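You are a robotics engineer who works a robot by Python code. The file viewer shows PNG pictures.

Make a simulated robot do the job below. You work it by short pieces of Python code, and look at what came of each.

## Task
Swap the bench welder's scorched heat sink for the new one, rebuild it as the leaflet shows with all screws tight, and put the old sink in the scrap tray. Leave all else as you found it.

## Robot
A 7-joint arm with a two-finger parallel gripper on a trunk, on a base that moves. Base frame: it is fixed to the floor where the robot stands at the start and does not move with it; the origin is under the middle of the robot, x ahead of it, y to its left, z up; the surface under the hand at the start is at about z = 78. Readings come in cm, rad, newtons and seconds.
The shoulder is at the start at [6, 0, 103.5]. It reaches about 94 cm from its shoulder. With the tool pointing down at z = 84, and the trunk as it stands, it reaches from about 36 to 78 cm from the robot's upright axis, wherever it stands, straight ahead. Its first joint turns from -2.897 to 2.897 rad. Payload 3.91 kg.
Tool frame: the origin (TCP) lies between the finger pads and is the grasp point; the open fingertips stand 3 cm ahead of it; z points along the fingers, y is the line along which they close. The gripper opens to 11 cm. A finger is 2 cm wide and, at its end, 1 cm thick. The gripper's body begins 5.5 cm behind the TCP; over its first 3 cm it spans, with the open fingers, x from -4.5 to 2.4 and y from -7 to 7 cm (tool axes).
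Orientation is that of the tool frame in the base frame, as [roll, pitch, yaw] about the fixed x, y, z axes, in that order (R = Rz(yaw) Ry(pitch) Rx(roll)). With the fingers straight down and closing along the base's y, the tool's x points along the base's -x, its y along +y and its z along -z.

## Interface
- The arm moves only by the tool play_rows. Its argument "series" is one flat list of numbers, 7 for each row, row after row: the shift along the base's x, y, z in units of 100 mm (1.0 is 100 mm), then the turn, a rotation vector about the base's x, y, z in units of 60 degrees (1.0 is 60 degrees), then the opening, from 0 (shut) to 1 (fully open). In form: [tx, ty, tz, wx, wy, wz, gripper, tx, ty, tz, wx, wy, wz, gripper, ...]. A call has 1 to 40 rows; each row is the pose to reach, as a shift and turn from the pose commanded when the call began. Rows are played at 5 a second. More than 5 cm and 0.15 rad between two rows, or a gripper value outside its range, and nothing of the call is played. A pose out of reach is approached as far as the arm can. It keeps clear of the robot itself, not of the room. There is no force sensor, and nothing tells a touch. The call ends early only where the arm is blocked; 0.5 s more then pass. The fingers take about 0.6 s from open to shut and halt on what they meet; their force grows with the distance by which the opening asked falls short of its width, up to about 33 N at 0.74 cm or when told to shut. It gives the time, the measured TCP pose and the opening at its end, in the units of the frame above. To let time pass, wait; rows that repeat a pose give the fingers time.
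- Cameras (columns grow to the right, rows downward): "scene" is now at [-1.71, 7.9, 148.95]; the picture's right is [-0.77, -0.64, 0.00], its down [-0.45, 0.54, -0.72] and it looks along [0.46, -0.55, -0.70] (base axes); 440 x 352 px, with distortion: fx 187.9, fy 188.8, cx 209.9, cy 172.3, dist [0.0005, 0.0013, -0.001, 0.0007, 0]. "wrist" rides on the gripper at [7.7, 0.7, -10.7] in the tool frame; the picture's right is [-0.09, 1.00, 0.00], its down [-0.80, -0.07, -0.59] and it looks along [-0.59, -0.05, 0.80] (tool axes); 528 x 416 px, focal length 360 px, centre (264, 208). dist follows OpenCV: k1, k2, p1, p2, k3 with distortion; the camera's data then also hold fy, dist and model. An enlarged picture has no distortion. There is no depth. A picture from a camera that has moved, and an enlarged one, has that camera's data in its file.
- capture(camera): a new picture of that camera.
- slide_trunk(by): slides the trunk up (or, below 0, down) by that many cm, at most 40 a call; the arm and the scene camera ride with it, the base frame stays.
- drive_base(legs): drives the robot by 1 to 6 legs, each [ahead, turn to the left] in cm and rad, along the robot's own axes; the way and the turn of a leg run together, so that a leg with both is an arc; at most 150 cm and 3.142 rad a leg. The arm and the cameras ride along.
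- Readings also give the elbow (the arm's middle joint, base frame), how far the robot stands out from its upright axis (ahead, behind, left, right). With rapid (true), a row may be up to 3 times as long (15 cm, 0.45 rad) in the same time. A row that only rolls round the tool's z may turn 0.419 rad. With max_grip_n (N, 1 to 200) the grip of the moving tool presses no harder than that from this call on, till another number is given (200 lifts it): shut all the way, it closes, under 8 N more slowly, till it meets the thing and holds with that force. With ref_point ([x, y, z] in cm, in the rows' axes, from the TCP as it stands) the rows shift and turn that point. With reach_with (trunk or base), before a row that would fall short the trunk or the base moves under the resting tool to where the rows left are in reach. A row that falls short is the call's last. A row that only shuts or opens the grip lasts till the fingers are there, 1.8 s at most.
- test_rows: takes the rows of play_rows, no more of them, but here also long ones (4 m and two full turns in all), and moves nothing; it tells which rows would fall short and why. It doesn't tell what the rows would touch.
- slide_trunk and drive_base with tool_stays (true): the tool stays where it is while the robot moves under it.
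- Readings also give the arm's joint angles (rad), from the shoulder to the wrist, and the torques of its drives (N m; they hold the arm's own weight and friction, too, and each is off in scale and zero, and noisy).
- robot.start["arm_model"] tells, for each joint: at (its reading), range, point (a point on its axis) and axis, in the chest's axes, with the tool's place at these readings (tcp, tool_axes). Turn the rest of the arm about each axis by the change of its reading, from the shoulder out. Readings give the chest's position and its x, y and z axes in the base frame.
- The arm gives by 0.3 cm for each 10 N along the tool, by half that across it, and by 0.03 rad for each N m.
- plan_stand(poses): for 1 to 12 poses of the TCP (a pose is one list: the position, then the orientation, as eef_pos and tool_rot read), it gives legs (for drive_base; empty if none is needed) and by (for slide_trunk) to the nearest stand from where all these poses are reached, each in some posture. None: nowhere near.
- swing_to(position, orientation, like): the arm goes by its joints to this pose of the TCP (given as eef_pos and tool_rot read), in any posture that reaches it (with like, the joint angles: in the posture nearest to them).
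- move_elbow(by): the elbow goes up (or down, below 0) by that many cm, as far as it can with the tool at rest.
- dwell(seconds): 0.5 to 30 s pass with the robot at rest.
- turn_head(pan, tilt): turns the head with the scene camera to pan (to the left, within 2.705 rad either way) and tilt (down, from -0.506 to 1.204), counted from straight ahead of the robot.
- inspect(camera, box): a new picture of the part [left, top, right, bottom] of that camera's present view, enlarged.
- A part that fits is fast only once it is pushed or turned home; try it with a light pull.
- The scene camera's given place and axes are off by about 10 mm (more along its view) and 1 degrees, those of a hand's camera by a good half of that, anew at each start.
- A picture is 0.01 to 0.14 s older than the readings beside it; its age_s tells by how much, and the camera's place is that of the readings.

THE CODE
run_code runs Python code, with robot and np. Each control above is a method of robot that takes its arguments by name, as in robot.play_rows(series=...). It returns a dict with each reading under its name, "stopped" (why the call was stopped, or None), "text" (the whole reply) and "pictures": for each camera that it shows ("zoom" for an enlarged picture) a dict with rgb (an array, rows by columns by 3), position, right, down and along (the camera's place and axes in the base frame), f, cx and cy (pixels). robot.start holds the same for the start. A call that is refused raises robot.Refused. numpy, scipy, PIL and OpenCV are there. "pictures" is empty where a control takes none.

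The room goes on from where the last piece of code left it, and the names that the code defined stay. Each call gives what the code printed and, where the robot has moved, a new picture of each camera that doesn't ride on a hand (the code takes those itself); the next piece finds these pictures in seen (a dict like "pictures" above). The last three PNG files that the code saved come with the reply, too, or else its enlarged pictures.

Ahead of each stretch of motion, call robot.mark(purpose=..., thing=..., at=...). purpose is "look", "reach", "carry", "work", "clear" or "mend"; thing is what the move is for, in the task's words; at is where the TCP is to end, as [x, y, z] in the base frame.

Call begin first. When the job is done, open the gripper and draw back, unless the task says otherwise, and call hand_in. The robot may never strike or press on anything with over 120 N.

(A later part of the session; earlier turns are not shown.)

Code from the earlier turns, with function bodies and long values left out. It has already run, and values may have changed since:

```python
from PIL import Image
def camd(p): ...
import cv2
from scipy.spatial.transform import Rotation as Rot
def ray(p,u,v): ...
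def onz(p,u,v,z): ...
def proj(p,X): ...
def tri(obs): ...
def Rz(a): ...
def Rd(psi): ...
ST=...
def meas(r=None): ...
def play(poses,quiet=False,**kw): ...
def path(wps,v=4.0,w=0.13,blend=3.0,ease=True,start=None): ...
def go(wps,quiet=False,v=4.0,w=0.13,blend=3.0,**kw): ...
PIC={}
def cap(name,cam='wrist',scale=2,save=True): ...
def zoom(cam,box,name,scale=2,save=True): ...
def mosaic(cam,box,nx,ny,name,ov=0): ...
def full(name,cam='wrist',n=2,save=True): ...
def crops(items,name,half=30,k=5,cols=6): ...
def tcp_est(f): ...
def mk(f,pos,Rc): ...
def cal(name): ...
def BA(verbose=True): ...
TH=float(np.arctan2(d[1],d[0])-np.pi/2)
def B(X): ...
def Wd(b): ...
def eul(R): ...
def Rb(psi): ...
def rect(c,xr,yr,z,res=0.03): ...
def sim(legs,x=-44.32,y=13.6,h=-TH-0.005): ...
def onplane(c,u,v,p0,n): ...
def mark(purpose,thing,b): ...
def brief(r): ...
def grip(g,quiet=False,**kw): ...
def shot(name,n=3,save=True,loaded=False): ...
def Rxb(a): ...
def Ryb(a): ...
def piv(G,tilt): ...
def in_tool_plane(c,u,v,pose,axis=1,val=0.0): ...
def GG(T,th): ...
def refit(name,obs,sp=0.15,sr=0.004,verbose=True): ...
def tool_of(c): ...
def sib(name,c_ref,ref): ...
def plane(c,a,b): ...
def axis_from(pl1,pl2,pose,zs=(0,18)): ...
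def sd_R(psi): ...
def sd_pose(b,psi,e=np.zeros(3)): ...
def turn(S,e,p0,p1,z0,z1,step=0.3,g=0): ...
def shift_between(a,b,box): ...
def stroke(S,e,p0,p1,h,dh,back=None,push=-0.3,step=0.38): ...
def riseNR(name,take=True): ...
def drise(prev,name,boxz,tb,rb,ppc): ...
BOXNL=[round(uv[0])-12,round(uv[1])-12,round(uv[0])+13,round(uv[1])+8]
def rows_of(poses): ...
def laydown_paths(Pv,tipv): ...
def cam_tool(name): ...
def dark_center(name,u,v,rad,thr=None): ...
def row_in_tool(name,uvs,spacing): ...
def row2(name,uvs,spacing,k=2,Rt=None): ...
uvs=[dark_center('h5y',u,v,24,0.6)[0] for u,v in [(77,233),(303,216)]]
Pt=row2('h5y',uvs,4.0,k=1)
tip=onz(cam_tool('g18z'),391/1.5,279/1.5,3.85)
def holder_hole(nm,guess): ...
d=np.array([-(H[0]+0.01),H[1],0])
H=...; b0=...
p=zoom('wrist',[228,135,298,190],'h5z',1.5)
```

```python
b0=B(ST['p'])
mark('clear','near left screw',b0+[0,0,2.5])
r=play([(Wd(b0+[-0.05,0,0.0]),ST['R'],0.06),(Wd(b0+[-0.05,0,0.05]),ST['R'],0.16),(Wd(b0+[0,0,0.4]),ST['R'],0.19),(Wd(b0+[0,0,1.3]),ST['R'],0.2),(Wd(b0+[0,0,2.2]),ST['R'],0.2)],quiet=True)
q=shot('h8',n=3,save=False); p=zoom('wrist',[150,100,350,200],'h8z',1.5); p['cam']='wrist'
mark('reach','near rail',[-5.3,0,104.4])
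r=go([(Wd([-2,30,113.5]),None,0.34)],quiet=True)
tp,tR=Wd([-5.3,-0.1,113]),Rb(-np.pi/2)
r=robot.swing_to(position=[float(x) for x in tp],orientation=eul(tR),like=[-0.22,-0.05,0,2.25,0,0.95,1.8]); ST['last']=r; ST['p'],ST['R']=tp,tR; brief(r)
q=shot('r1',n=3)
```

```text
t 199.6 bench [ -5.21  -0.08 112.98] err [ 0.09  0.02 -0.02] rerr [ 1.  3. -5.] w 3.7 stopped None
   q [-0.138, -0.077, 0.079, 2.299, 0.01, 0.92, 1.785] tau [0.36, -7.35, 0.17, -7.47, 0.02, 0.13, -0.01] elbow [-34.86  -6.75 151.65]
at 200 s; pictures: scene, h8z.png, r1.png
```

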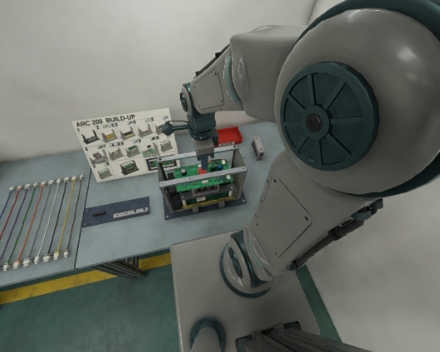

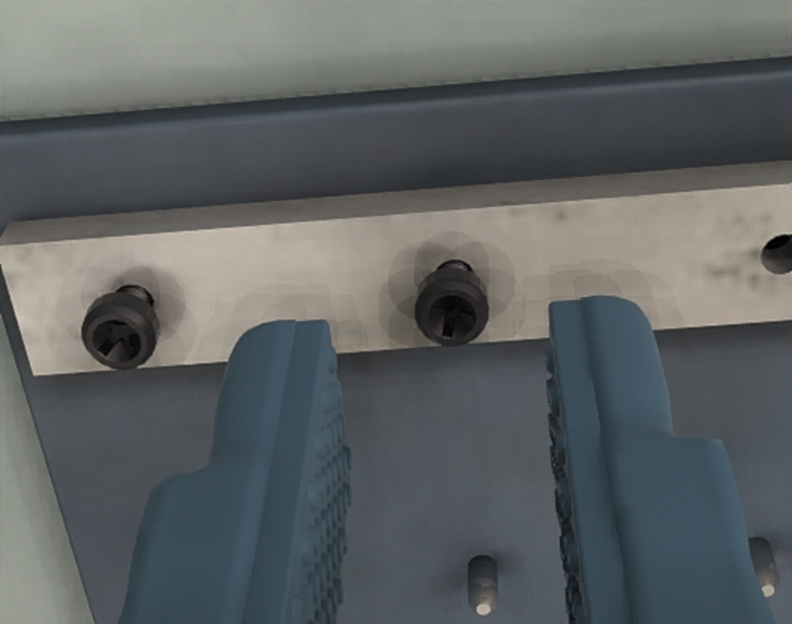

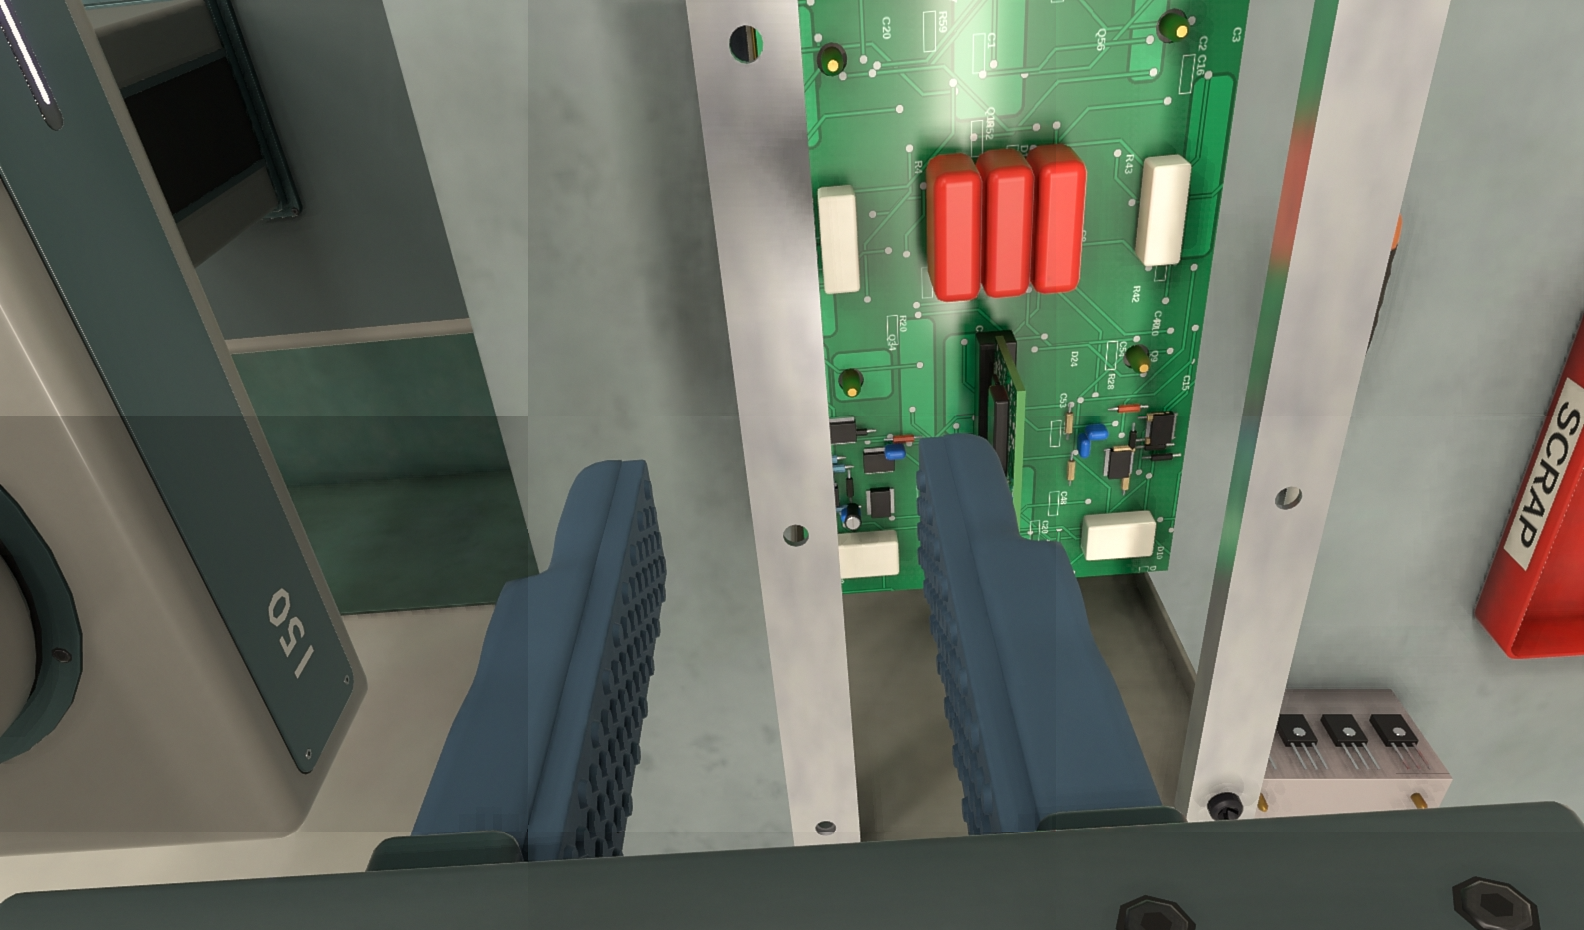

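```python
obs=[('holeN1',746,44),('holeN2',796,535),('holeF2',1288,497),('scrFR',1227,811),('brdFR',1168,570),('pinNL',833,65),('pinNR',852,390),('nsT_FL',1451,776)]
cw=refit('r1',obs,sp=0.15,sr=0.004); pose=tool_of(cw); E=B(pose[0])-B(ST['p']); dR=Rot.from_matrix(pose[1]@ST['R'].T).as_rotvec()@Rz(TH); print('E',E,dR*1000)
for n,a,z in [('pinFL',(1181,31),96.2),('pinFR',(1144,367),96.2),('railhole NR',(825,827),102.6)]: print(n,B(onz(cw,*a,z)))
c4=cal('f4'); c1=cal('f1'); c2=cal('f2'); cg=refit('g16',[('holeN1',196,488),('boltNL',880,46),('clampR',94,131),('clampL',471,96),('brdNL',604,299),('cap',496,655)],verbose=False)
print('red top centre',B(tri([(cw,1010,231),(c4,277,213),(c2,627,349)])[0]))
for n,a in [('red1 NL',(931,163)),('red1 NR',(935,300)),('red3 FL',(1087,155)),('red3 FR',(1080,290))]: print(n,B(onz(cw,*a,97.3)))
print('white N',[B(onz(cw,*a,96.3)) for a in((818,190),(860,290))],'white F',[B(onz(cw,*a,96.3)) for a in((1146,160),(1181,263))])
RAIL_G=np.array([-5.5,0,104.3])-E*[1,1,1]-[0,0,0]
mark('reach','near rail',RAIL_G)
r=go([(Wd(RAIL_G),None,0.32,2.5)])
q=shot('r2',n=3)
```

```text
r1 refit [ 0.09  0.08 -0.01] [ 2.1 -0.  -0.9] res [0.8 0.5 0.4 1.1 1.7 1.  0.7 0.4]
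E [ 0.07  0.12 -0.03] [ 2.5   0.64 -3.63]
pinFL [ 3.89  3.44 96.2 ]
pinFR [ 3.9  -4.56 96.2 ]
railhole NR [ -5.54 -14.68 102.6 ]
red top centre [-0.13 -0.13 98.  ]
red1 NL [-1.83  1.41 97.3 ]
red1 NR [-1.77 -1.82 97.3 ]
red3 FL [ 1.73  1.26 97.3 ]
red3 FR [ 1.79 -1.88 97.3 ]
white N [array([-4.46,  0.78, 96.3 ]), array([-3.57, -1.76, 96.3 ])] white F [array([ 3.37,  0.77, 96.3 ]), array([ 4.51, -1.79, 96.3 ])]
t 201.1 bench [ -5.59  -0.14 104.3 ] err [-0.02 -0.02 -0.03] rerr [ 1.  3. -6.] w 3.58 stopped None
   q [-0.14, 0.091, 0.084, 2.426, -0.01, 0.628, 1.808] tau [0.27, -9.36, 0.19, -5.77, -0.04, 0.11, -0.01] elbow [-28.12  -5.56 150.97]
at 201 s; pictures: scene, r2.png
```

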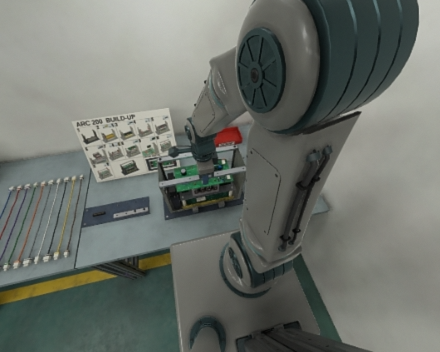

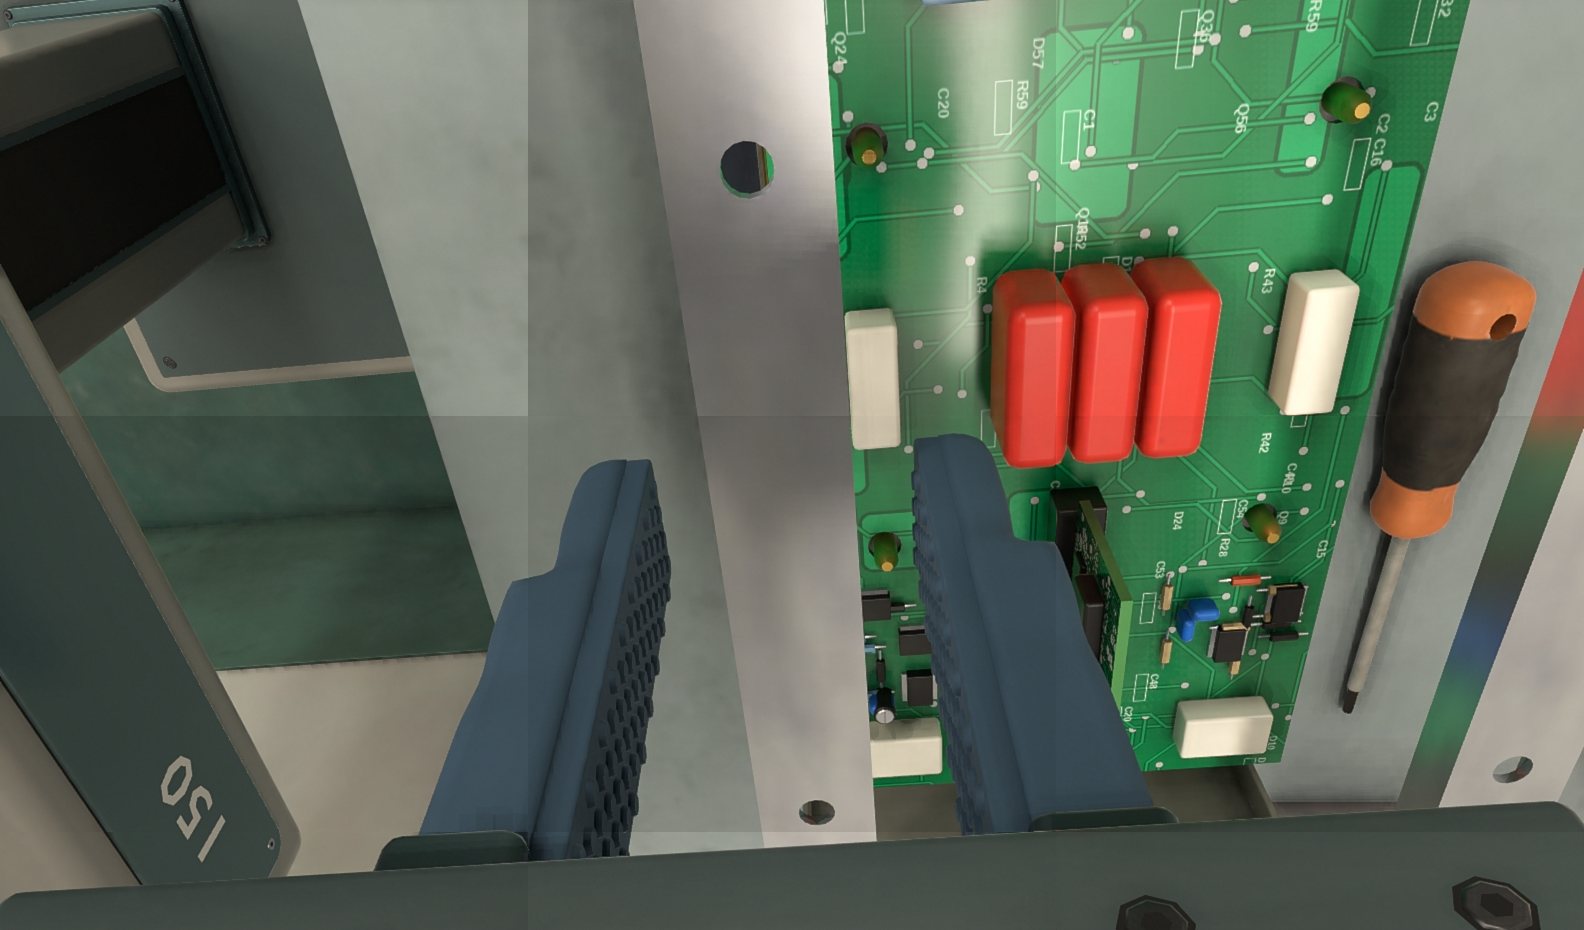

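```python
r=grip(0,max_grip_n=20)
q=shot('r3',n=3,save=False)
p=zoom('scene',[230,155,255,175],'rsR',2,save=False); p['cam']='scene'
p=zoom('scene',BOXNL,'rsL',2,save=False); p['cam']='scene'
b0=B(ST['p'])
mark('carry','near rail',[-10,36,80.6])
r=go([(Wd(b0+[0,0,1.3]),None,0,0.5),(Wd(b0+[0,0,3.5]),None,0,1.2)],blend=0)
q=shot('r4',n=3)
p=zoom('scene',[230,150,255,175],'tR',2,save=False); p['cam']='scene'
p=zoom('scene',[149,166,174,191],'tL',2,save=False); p['cam']='scene'
Image.fromarray(cv2.resize(np.hstack([PIC['tL']['rgb'],PIC['tR']['rgb']]),None,fx=1.8,fy=1.8,interpolation=cv2.INTER_CUBIC)).save('c.png')
```

```text
t 202.1 bench [ -5.58  -0.13 104.29] err [-0.01 -0.01 -0.04] rerr [1. 3. 0.] w 1.86 stopped None
   q [-0.14, 0.091, 0.084, 2.426, -0.01, 0.628, 1.803] tau [-0.06, -9.08, 0.28, -5.67, -0.02, -0.03, -0.01] elbow [-28.12  -5.56 150.97]
t 203.6 bench [ -5.37  -0.21 107.85] err [ 0.2  -0.09  0.02] rerr [1. 3. 0.] w 1.85 stopped None
   q [-0.136, 0.012, 0.082, 2.382, 0.002, 0.75, 1.789] tau [0.1, -7.97, 0.15, -7.0, -0.04, 0.1, 0.02] elbow [-31.17  -6.04 151.41]
at 204 s; pictures: scene, r4.png, c.png
```

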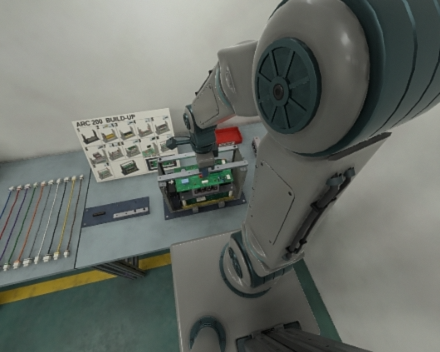

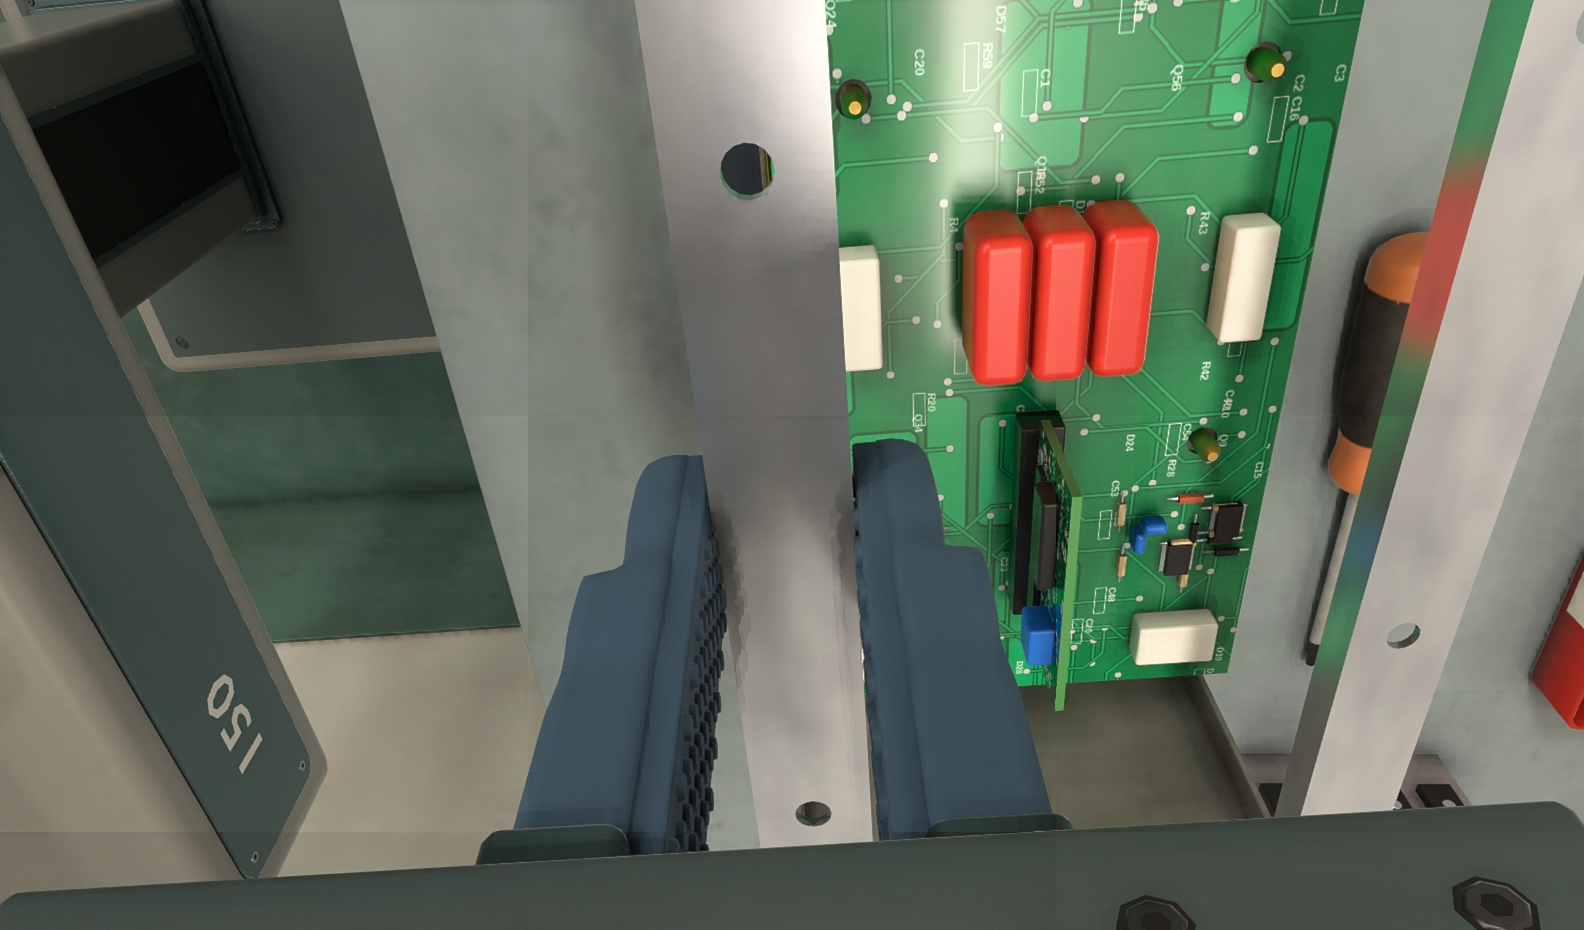

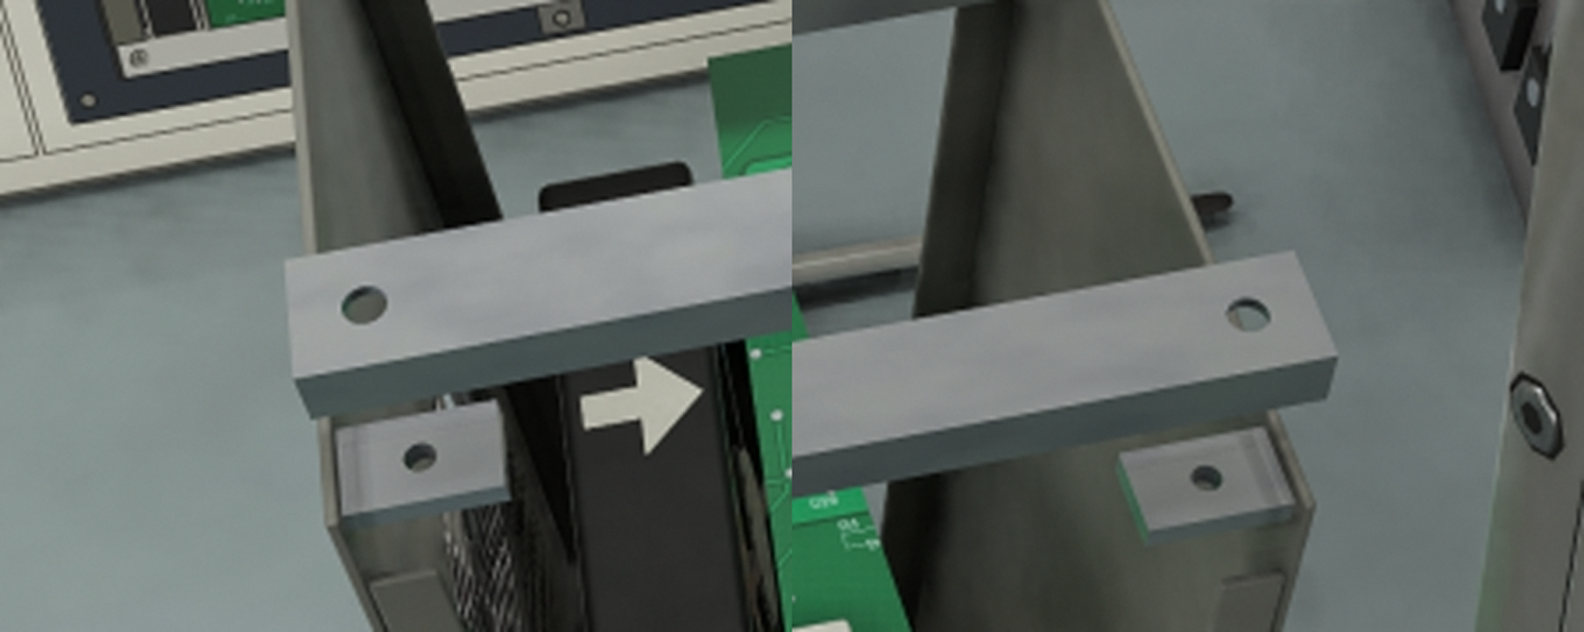

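```python
RAIL_P=np.array([-10.5,36,80.9])
r=go([(Wd([-10.3,24,106]),None,0),(Wd(RAIL_P+[0,0,15]),None,0),(Wd(RAIL_P+[0,0,1.2]),None,0,3.5),(Wd(RAIL_P),None,0,0.7)],blend=5)
q=shot('r5',n=2)
```

```text
t 207.6 bench [-10.58  36.05  81.05] err [-0.08  0.05  0.15] rerr [ 0. -1.  2.] w 1.85 stopped None
   q [-1.045, 0.951, -0.003, 1.812, 0.009, 0.38, 2.608] tau [-0.34, -20.12, 0.4, -4.09, -0.06, -0.31, 0.01] elbow [-18.67  21.94 132.51]
at 208 s; pictures: scene, r5.png
```

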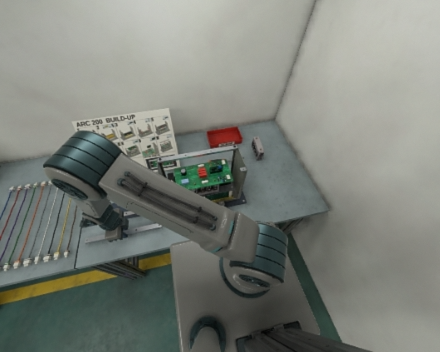

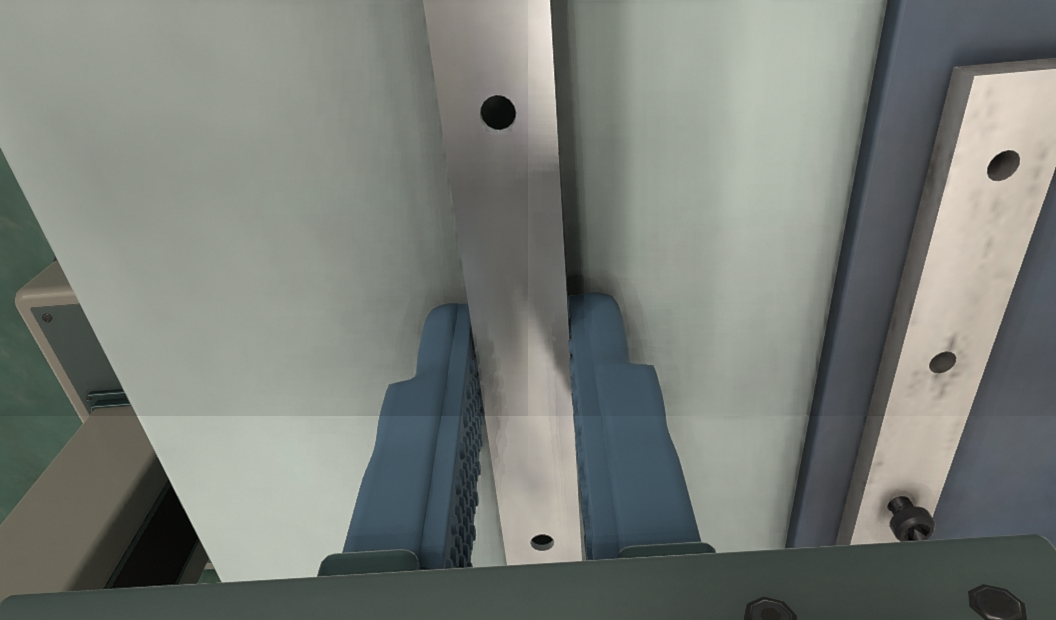

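```python
b0=B(ST['p'])
mark('clear','near rail',b0+[0,0,6])
r=play([(Wd(b0+[0,0,-0.2]),ST['R'],0),(Wd(b0+[0,0,-0.2]),ST['R'],0.15),(Wd(b0+[0,0,-0.15]),ST['R'],0.2),(Wd(b0+[0,0,0]),ST['R'],0.3),(Wd(b0+[0,0,1.5]),ST['R'],0.33),(Wd(b0+[0,0,4]),ST['R'],0.35)],quiet=True)
q=shot('r6',n=2)
mark('reach','top board',[0,-0.2,98.8])
r=go([(Wd([-9,31,109]),None,0.4),(Wd([-1,2,110]),None,0.44),(Wd([-0.05,-0.2,103]),None,0.44,2.5)],blend=5)
q=shot('b1',n=3)
```

```text
t 213.9 bench [  0.05  -0.14 103.09] err [0.1  0.06 0.09] rerr [2. 3. 1.] w 4.89 stopped None
   q [-0.431, 0.239, -0.274, 2.279, 0.112, 0.637, 1.646] tau [-0.25, -11.36, -0.21, -6.07, -0.03, -0.05, 0.04] elbow [-23.7   -2.5  149.69]
at 214 s; pictures: scene, r6.png, b1.png
```

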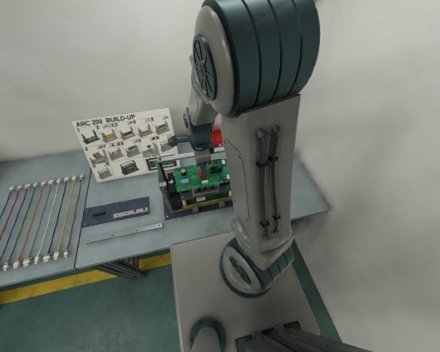

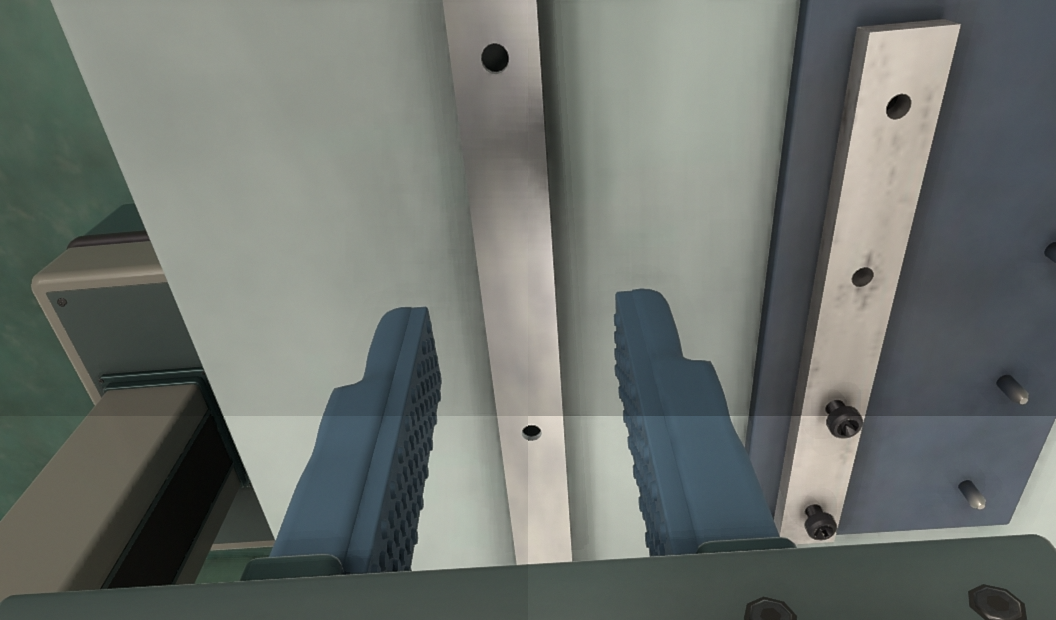

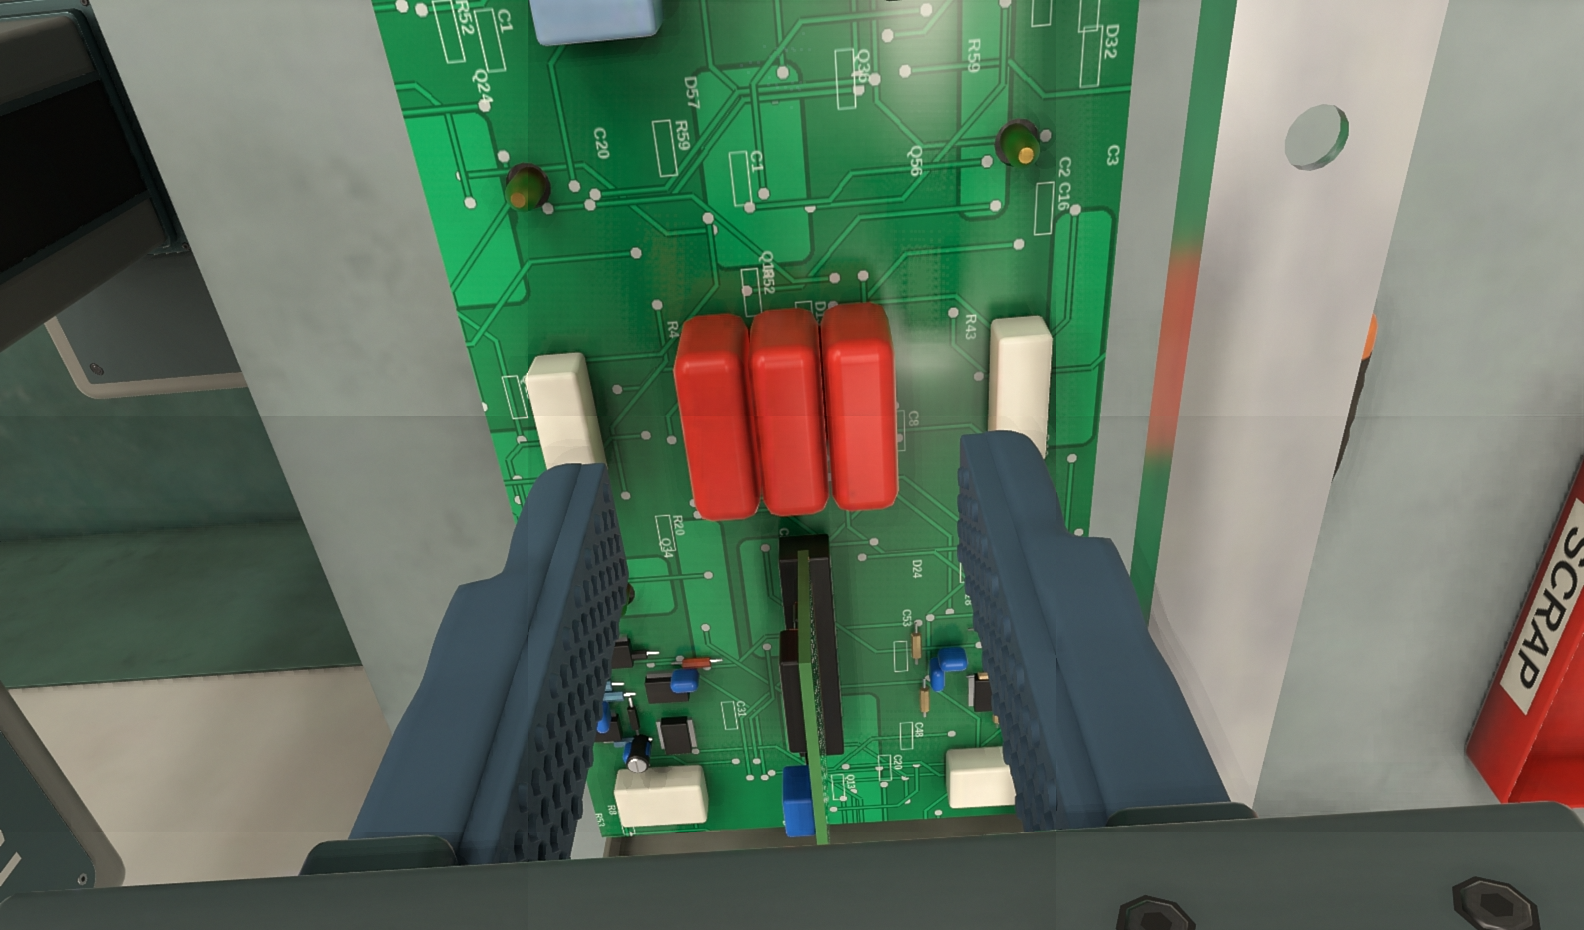

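```python
obs=[('holeF1',1317,137),('pinNL',518,200),([3.89,3.44,96.2],1026,155),('brdNR',603,837)]
cw=refit('b1',obs,sp=0.15,sr=0.004); pose=tool_of(cw); E=B(pose[0])-B(ST['p']); print('E',E,Rot.from_matrix(pose[1]@ST['R'].T).as_rotvec()@Rz(TH)*1000)
for n,a,z in [('red top NL',(675,372),97.7),('red top NR',(698,515),97.7),('red top FL',(894,350),97.7),('red top FR',(899,500),97.7),('red base NL',(682,318),95.4),('red base FL',(884,305),95.4),('whiteN',(585,356),95.4),('whiteF',(992,320),95.4)]: print(n,B(onz(cw,*a,z)))
BRD_G=np.array([0,-0.35,98.8])-E
r=go([(Wd(BRD_G),None,0.41,1.6)])
q=shot('b2',n=3,save=False)
r=grip(0,max_grip_n=25)
q=shot('b3',n=3)
p=zoom('scene',[165,155,230,207],'bs0',2); p['cam']='scene'
```

```text
b1 refit [ 0.06  0.02 -0.02] [ 0.8  1.2 -2. ] res [0.2 1.  1.2 0.9]
E [0.02 0.03 0.01] [ 1.58  2.32 -0.96]
red top NL [-1.7   1.06 97.7 ]
red top NR [-1.7  -1.54 97.7 ]
red top FL [ 1.71  1.13 97.7 ]
red top FR [ 1.72 -1.53 97.7 ]
red base NL [-1.78  1.06 95.4 ]
red base FL [ 1.71  0.99 95.4 ]
whiteN [-3.6   0.52 95.4 ]
whiteF [ 3.56  0.56 95.4 ]
t 215.1 bench [ 0.21 -0.21 99.58] err [0.23 0.17 0.79] rerr [  1. -27.   1.] w 4.62 stopped None
   q [-0.407, 0.319, -0.251, 2.313, 0.159, 0.497, 1.602] tau [-0.26, -4.52, -0.11, 1.69, -0.15, 1.24, 0.02] elbow [-21.07  -1.73 148.51]
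t 220.3 bench [ 0.08 -0.33 99.56] err [0.09 0.05 0.77] rerr [  0. -31.   1.] w 4.29 stopped None
   q [-0.41, 0.316, -0.253, 2.318, 0.155, 0.492, 1.606] tau [-0.15, -4.75, -0.17, 0.72, -0.09, 1.36, 0.03] elbow [-21.11  -1.65 148.88]
at 222 s; pictures: scene, b3.png, bs0.png
```

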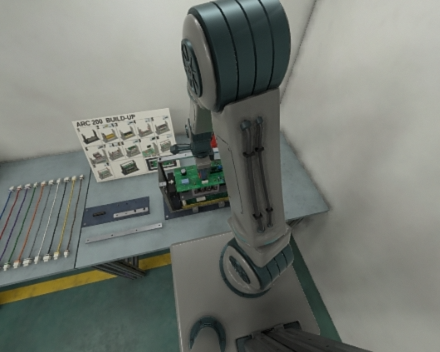

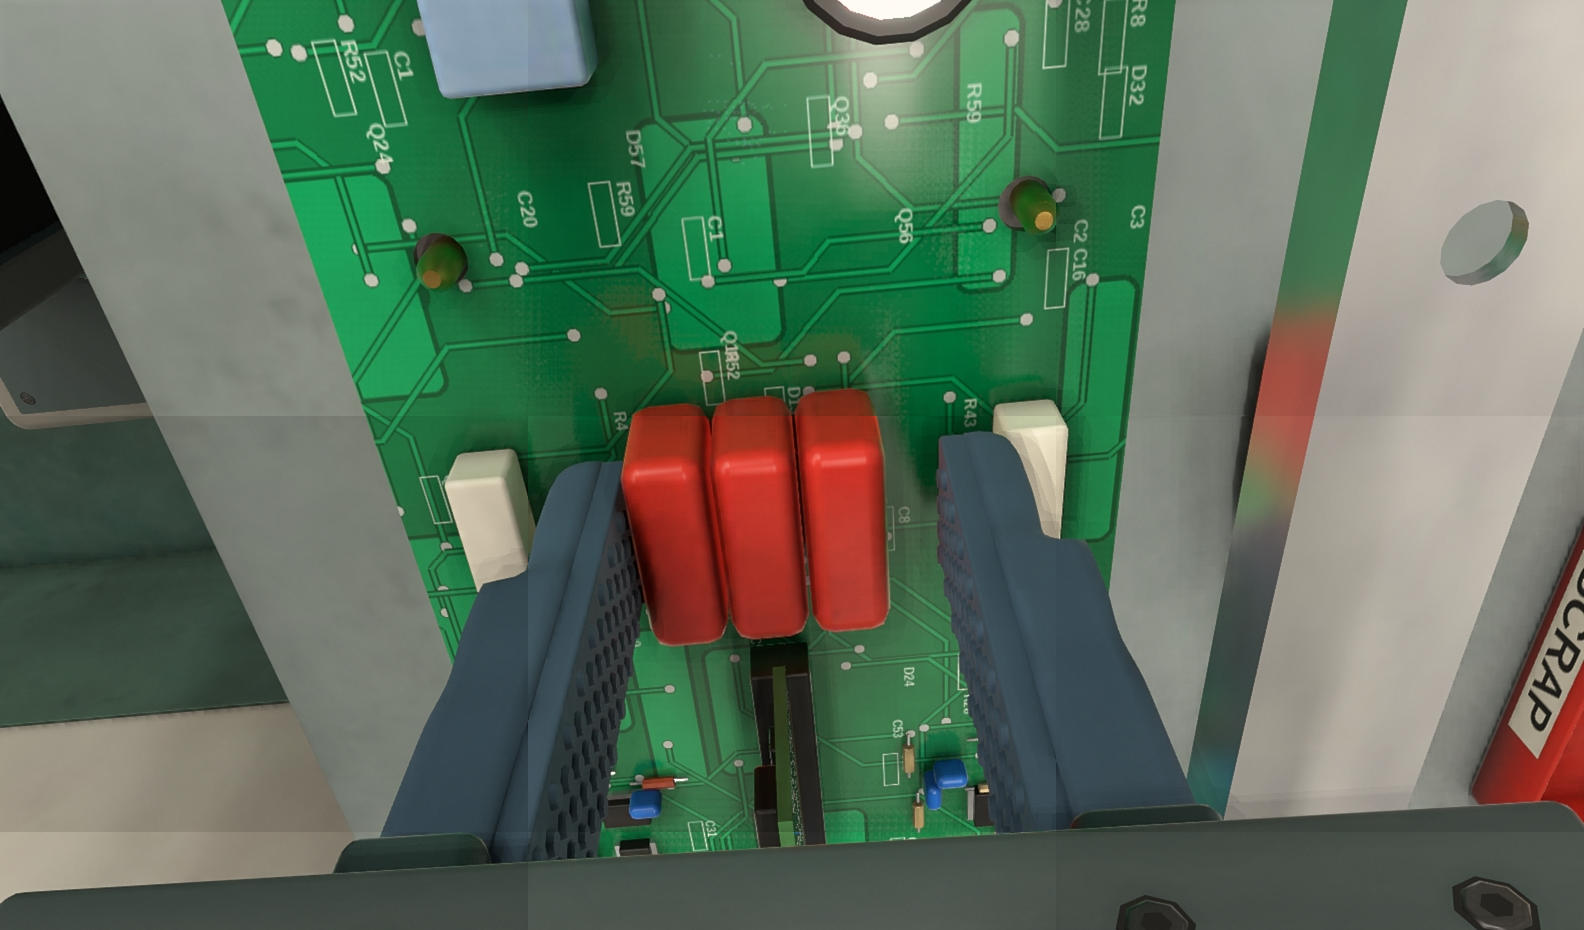

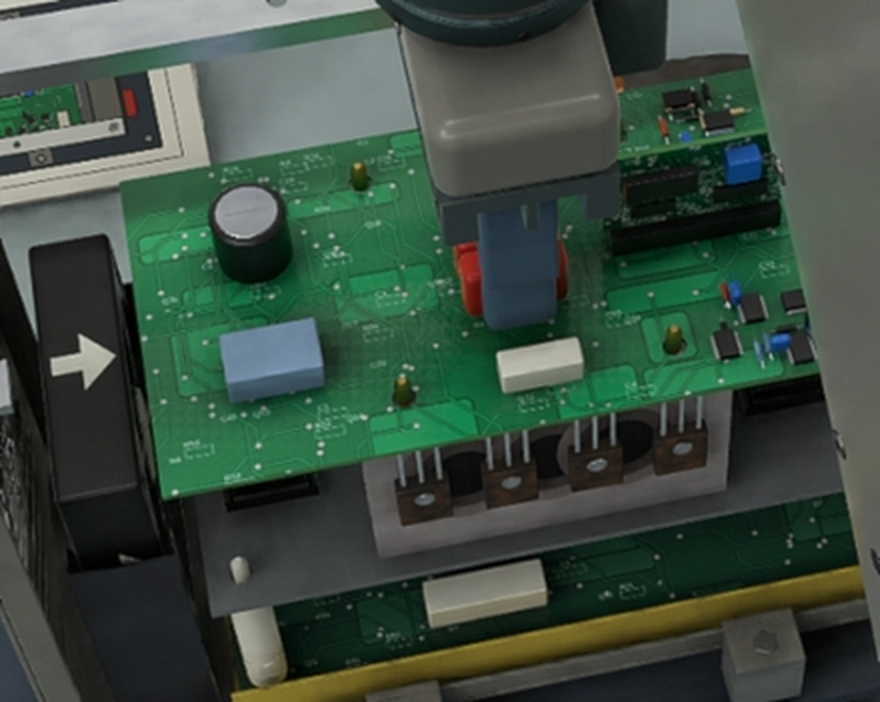

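```python
mark('mend','top board',BRD_G)
r=play([(Wd(BRD_G+[0,0,0.6]),ST['R'],0.38),(Wd(BRD_G+[-0.03,0,1.1]),ST['R'],0.36),(Wd(BRD_G+[-0.05,0,1.1]),ST['R'],0.355)])
q=shot('b4',n=3)
```

```text
t 223.3 bench [ 0.   -0.27 99.9 ] err [0.07 0.11 0.01] rerr [-3.  7.  1.] w 3.98 stopped None
   q [-0.408, 0.314, -0.257, 2.302, 0.15, 0.545, 1.607] tau [-0.1, -11.95, -0.32, -5.45, 0.02, 0.02, 0.02] elbow [-21.11  -1.65 148.88]
at 223 s; pictures: scene, b4.png
```

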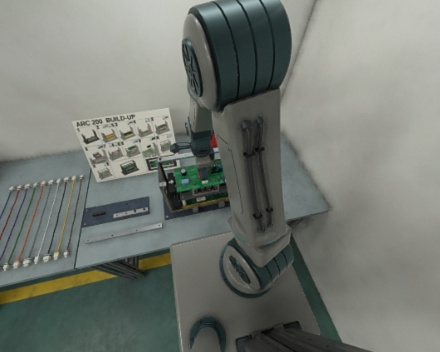

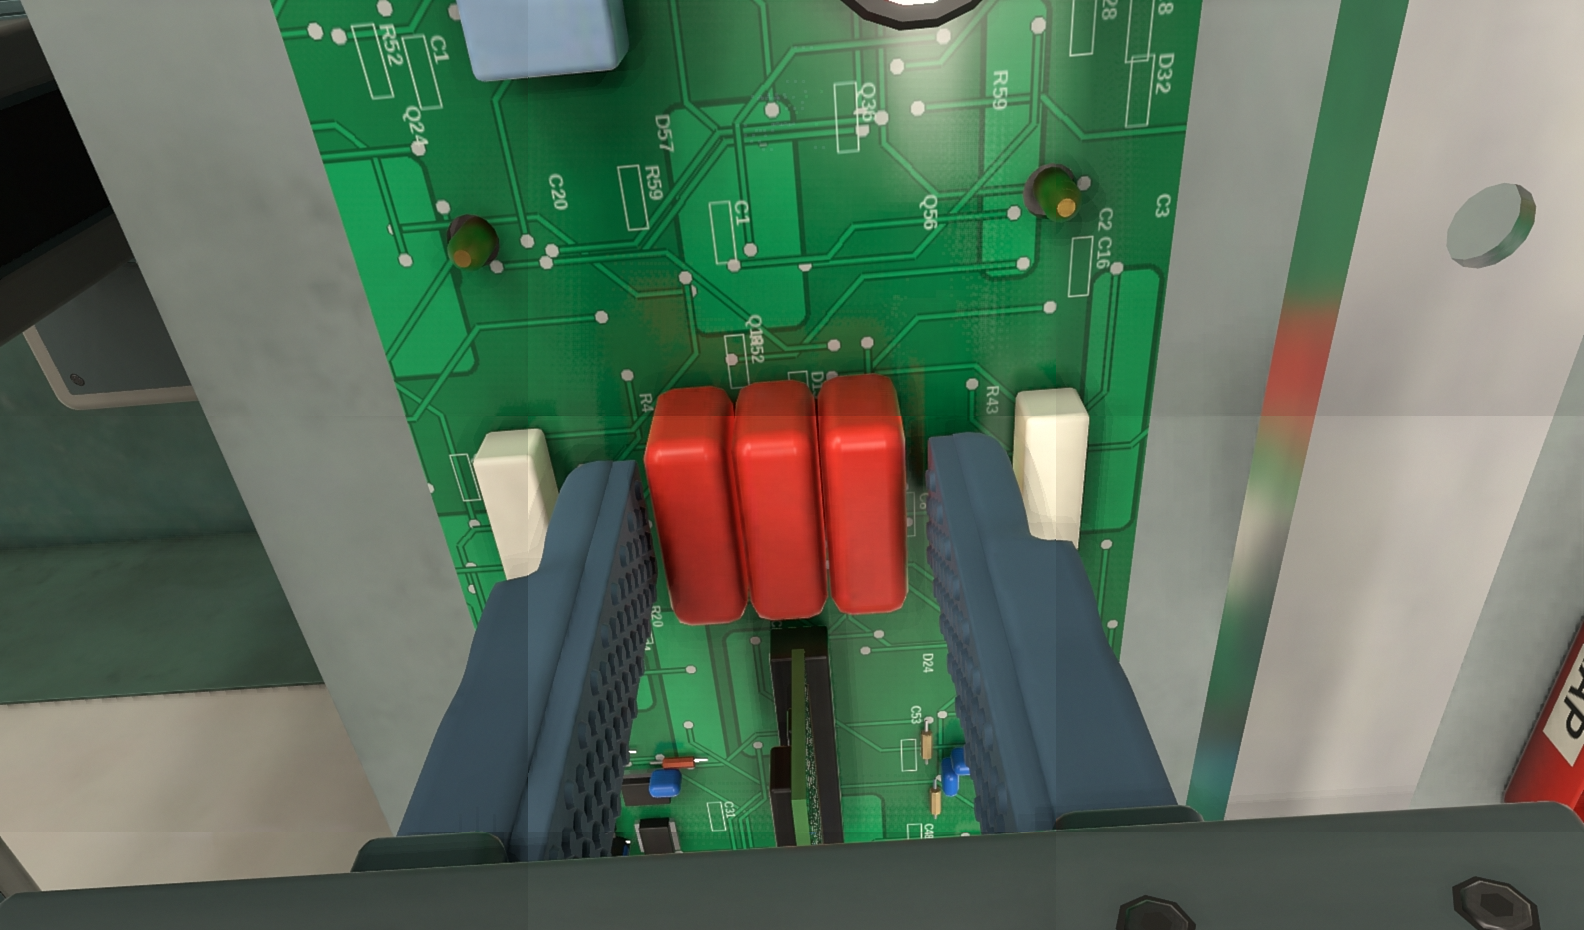

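```python
mark('reach','top board',BRD_G+[-0.1,0,0.3])
r=play([(Wd(BRD_G+[-0.1,0,z]),ST['R'],0.355) for z in (0.85,0.55,0.3)])
e=(meas(r)[0]-ST['p'])[2]
if e<0.22 and r['joint torques'][3]<-4:
    r=grip(0,max_grip_n=25)
q=shot('b5',n=3)
```

```text
t 224.2 bench [-0.04 -0.47 99.01] err [ 0.08 -0.09 -0.08] rerr [-3.  7.  1.] w 3.98 stopped None
   q [-0.403, 0.333, -0.25, 2.309, 0.162, 0.52, 1.595] tau [-0.04, -12.53, -0.45, -4.93, 0.0, -0.03, 0.0] elbow [-20.62  -1.76 148.38]
t 224.9 bench [-0.02 -0.39 99.15] err [ 0.09 -0.    0.06] rerr [-2.  1. -1.] w 3.51 stopped None
   q [-0.403, 0.333, -0.25, 2.309, 0.161, 0.517, 1.597] tau [-0.22, -13.19, -0.93, -5.08, -0.13, -0.04, 0.05] elbow [-20.62  -1.76 148.38]
at 225 s; pictures: scene, b5.png
```

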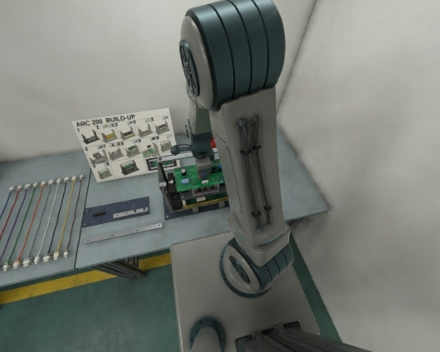

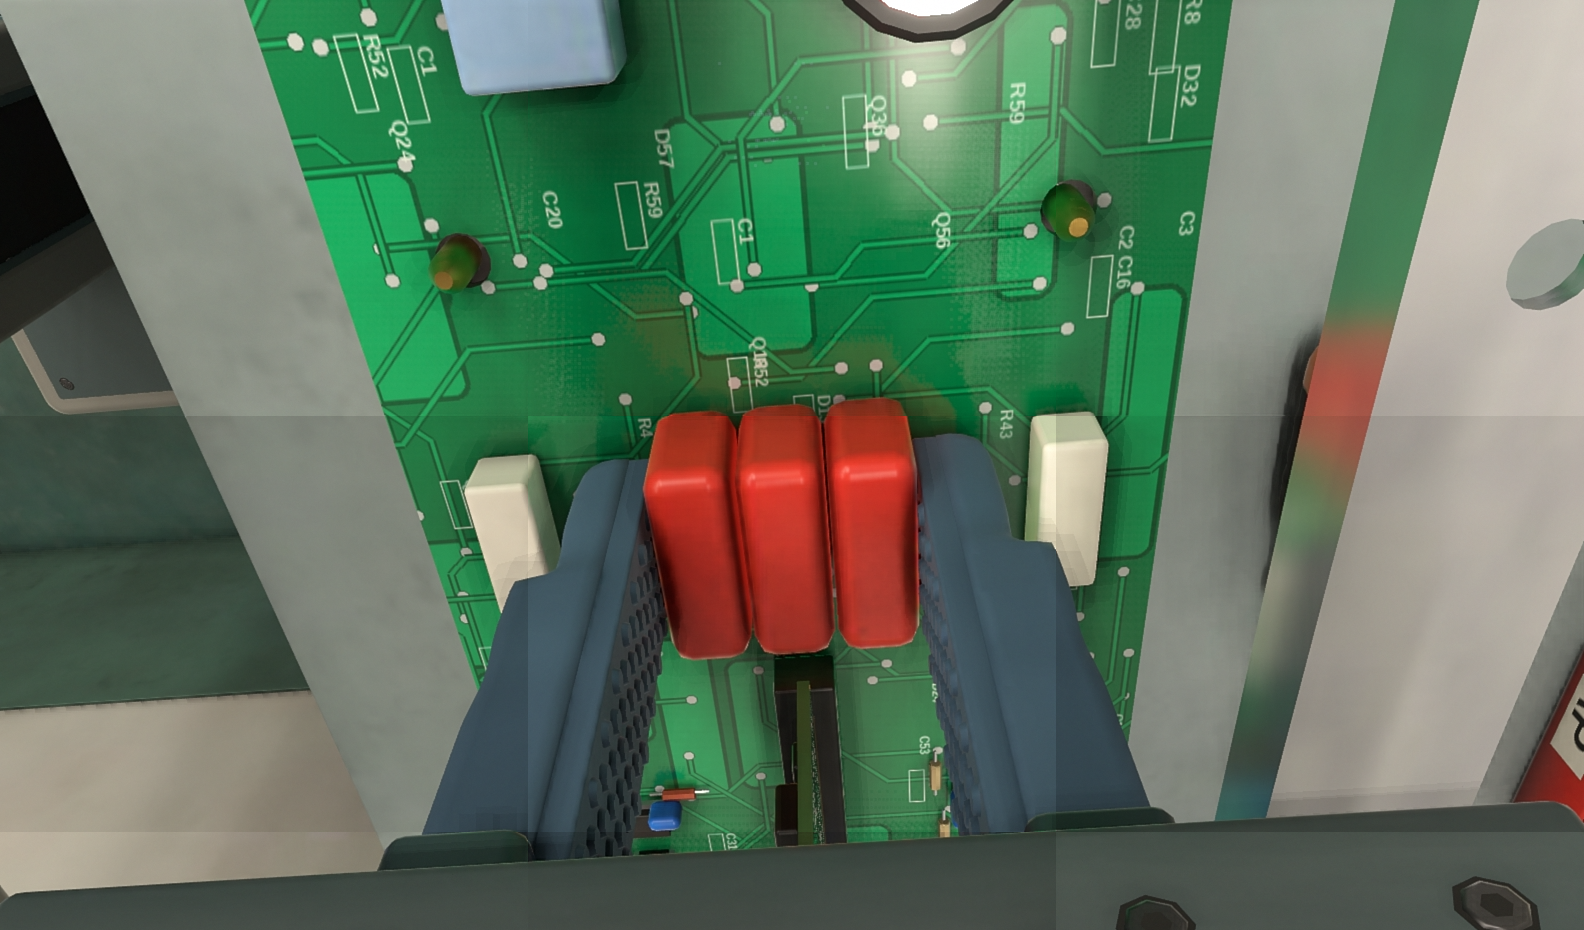

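```python
BRD_CMD=B(ST['p']).copy(); print(BRD_CMD)
mark('carry','top board',[-3,-35,81.6])
r=go([(Wd(BRD_CMD+[0.05,0,1.7]),None,0,0.45)])
q=shot('b6',n=3)
p=zoom('scene',[165,155,230,207],'bs1',2); p['cam']='scene'
```

```text
[-0.12 -0.38 99.09]
t 226.2 bench [ -0.1   -0.51 100.78] err [-0.03 -0.13 -0.01] rerr [-3.  1. -1.] w 3.51 stopped None
   q [-0.421, 0.291, -0.267, 2.3, 0.138, 0.565, 1.62] tau [-0.06, -12.68, -0.71, -5.88, -0.08, 0.09, 0.0] elbow [-21.94  -2.04 148.97]
at 226 s; pictures: scene, b6.png, bs1.png
```

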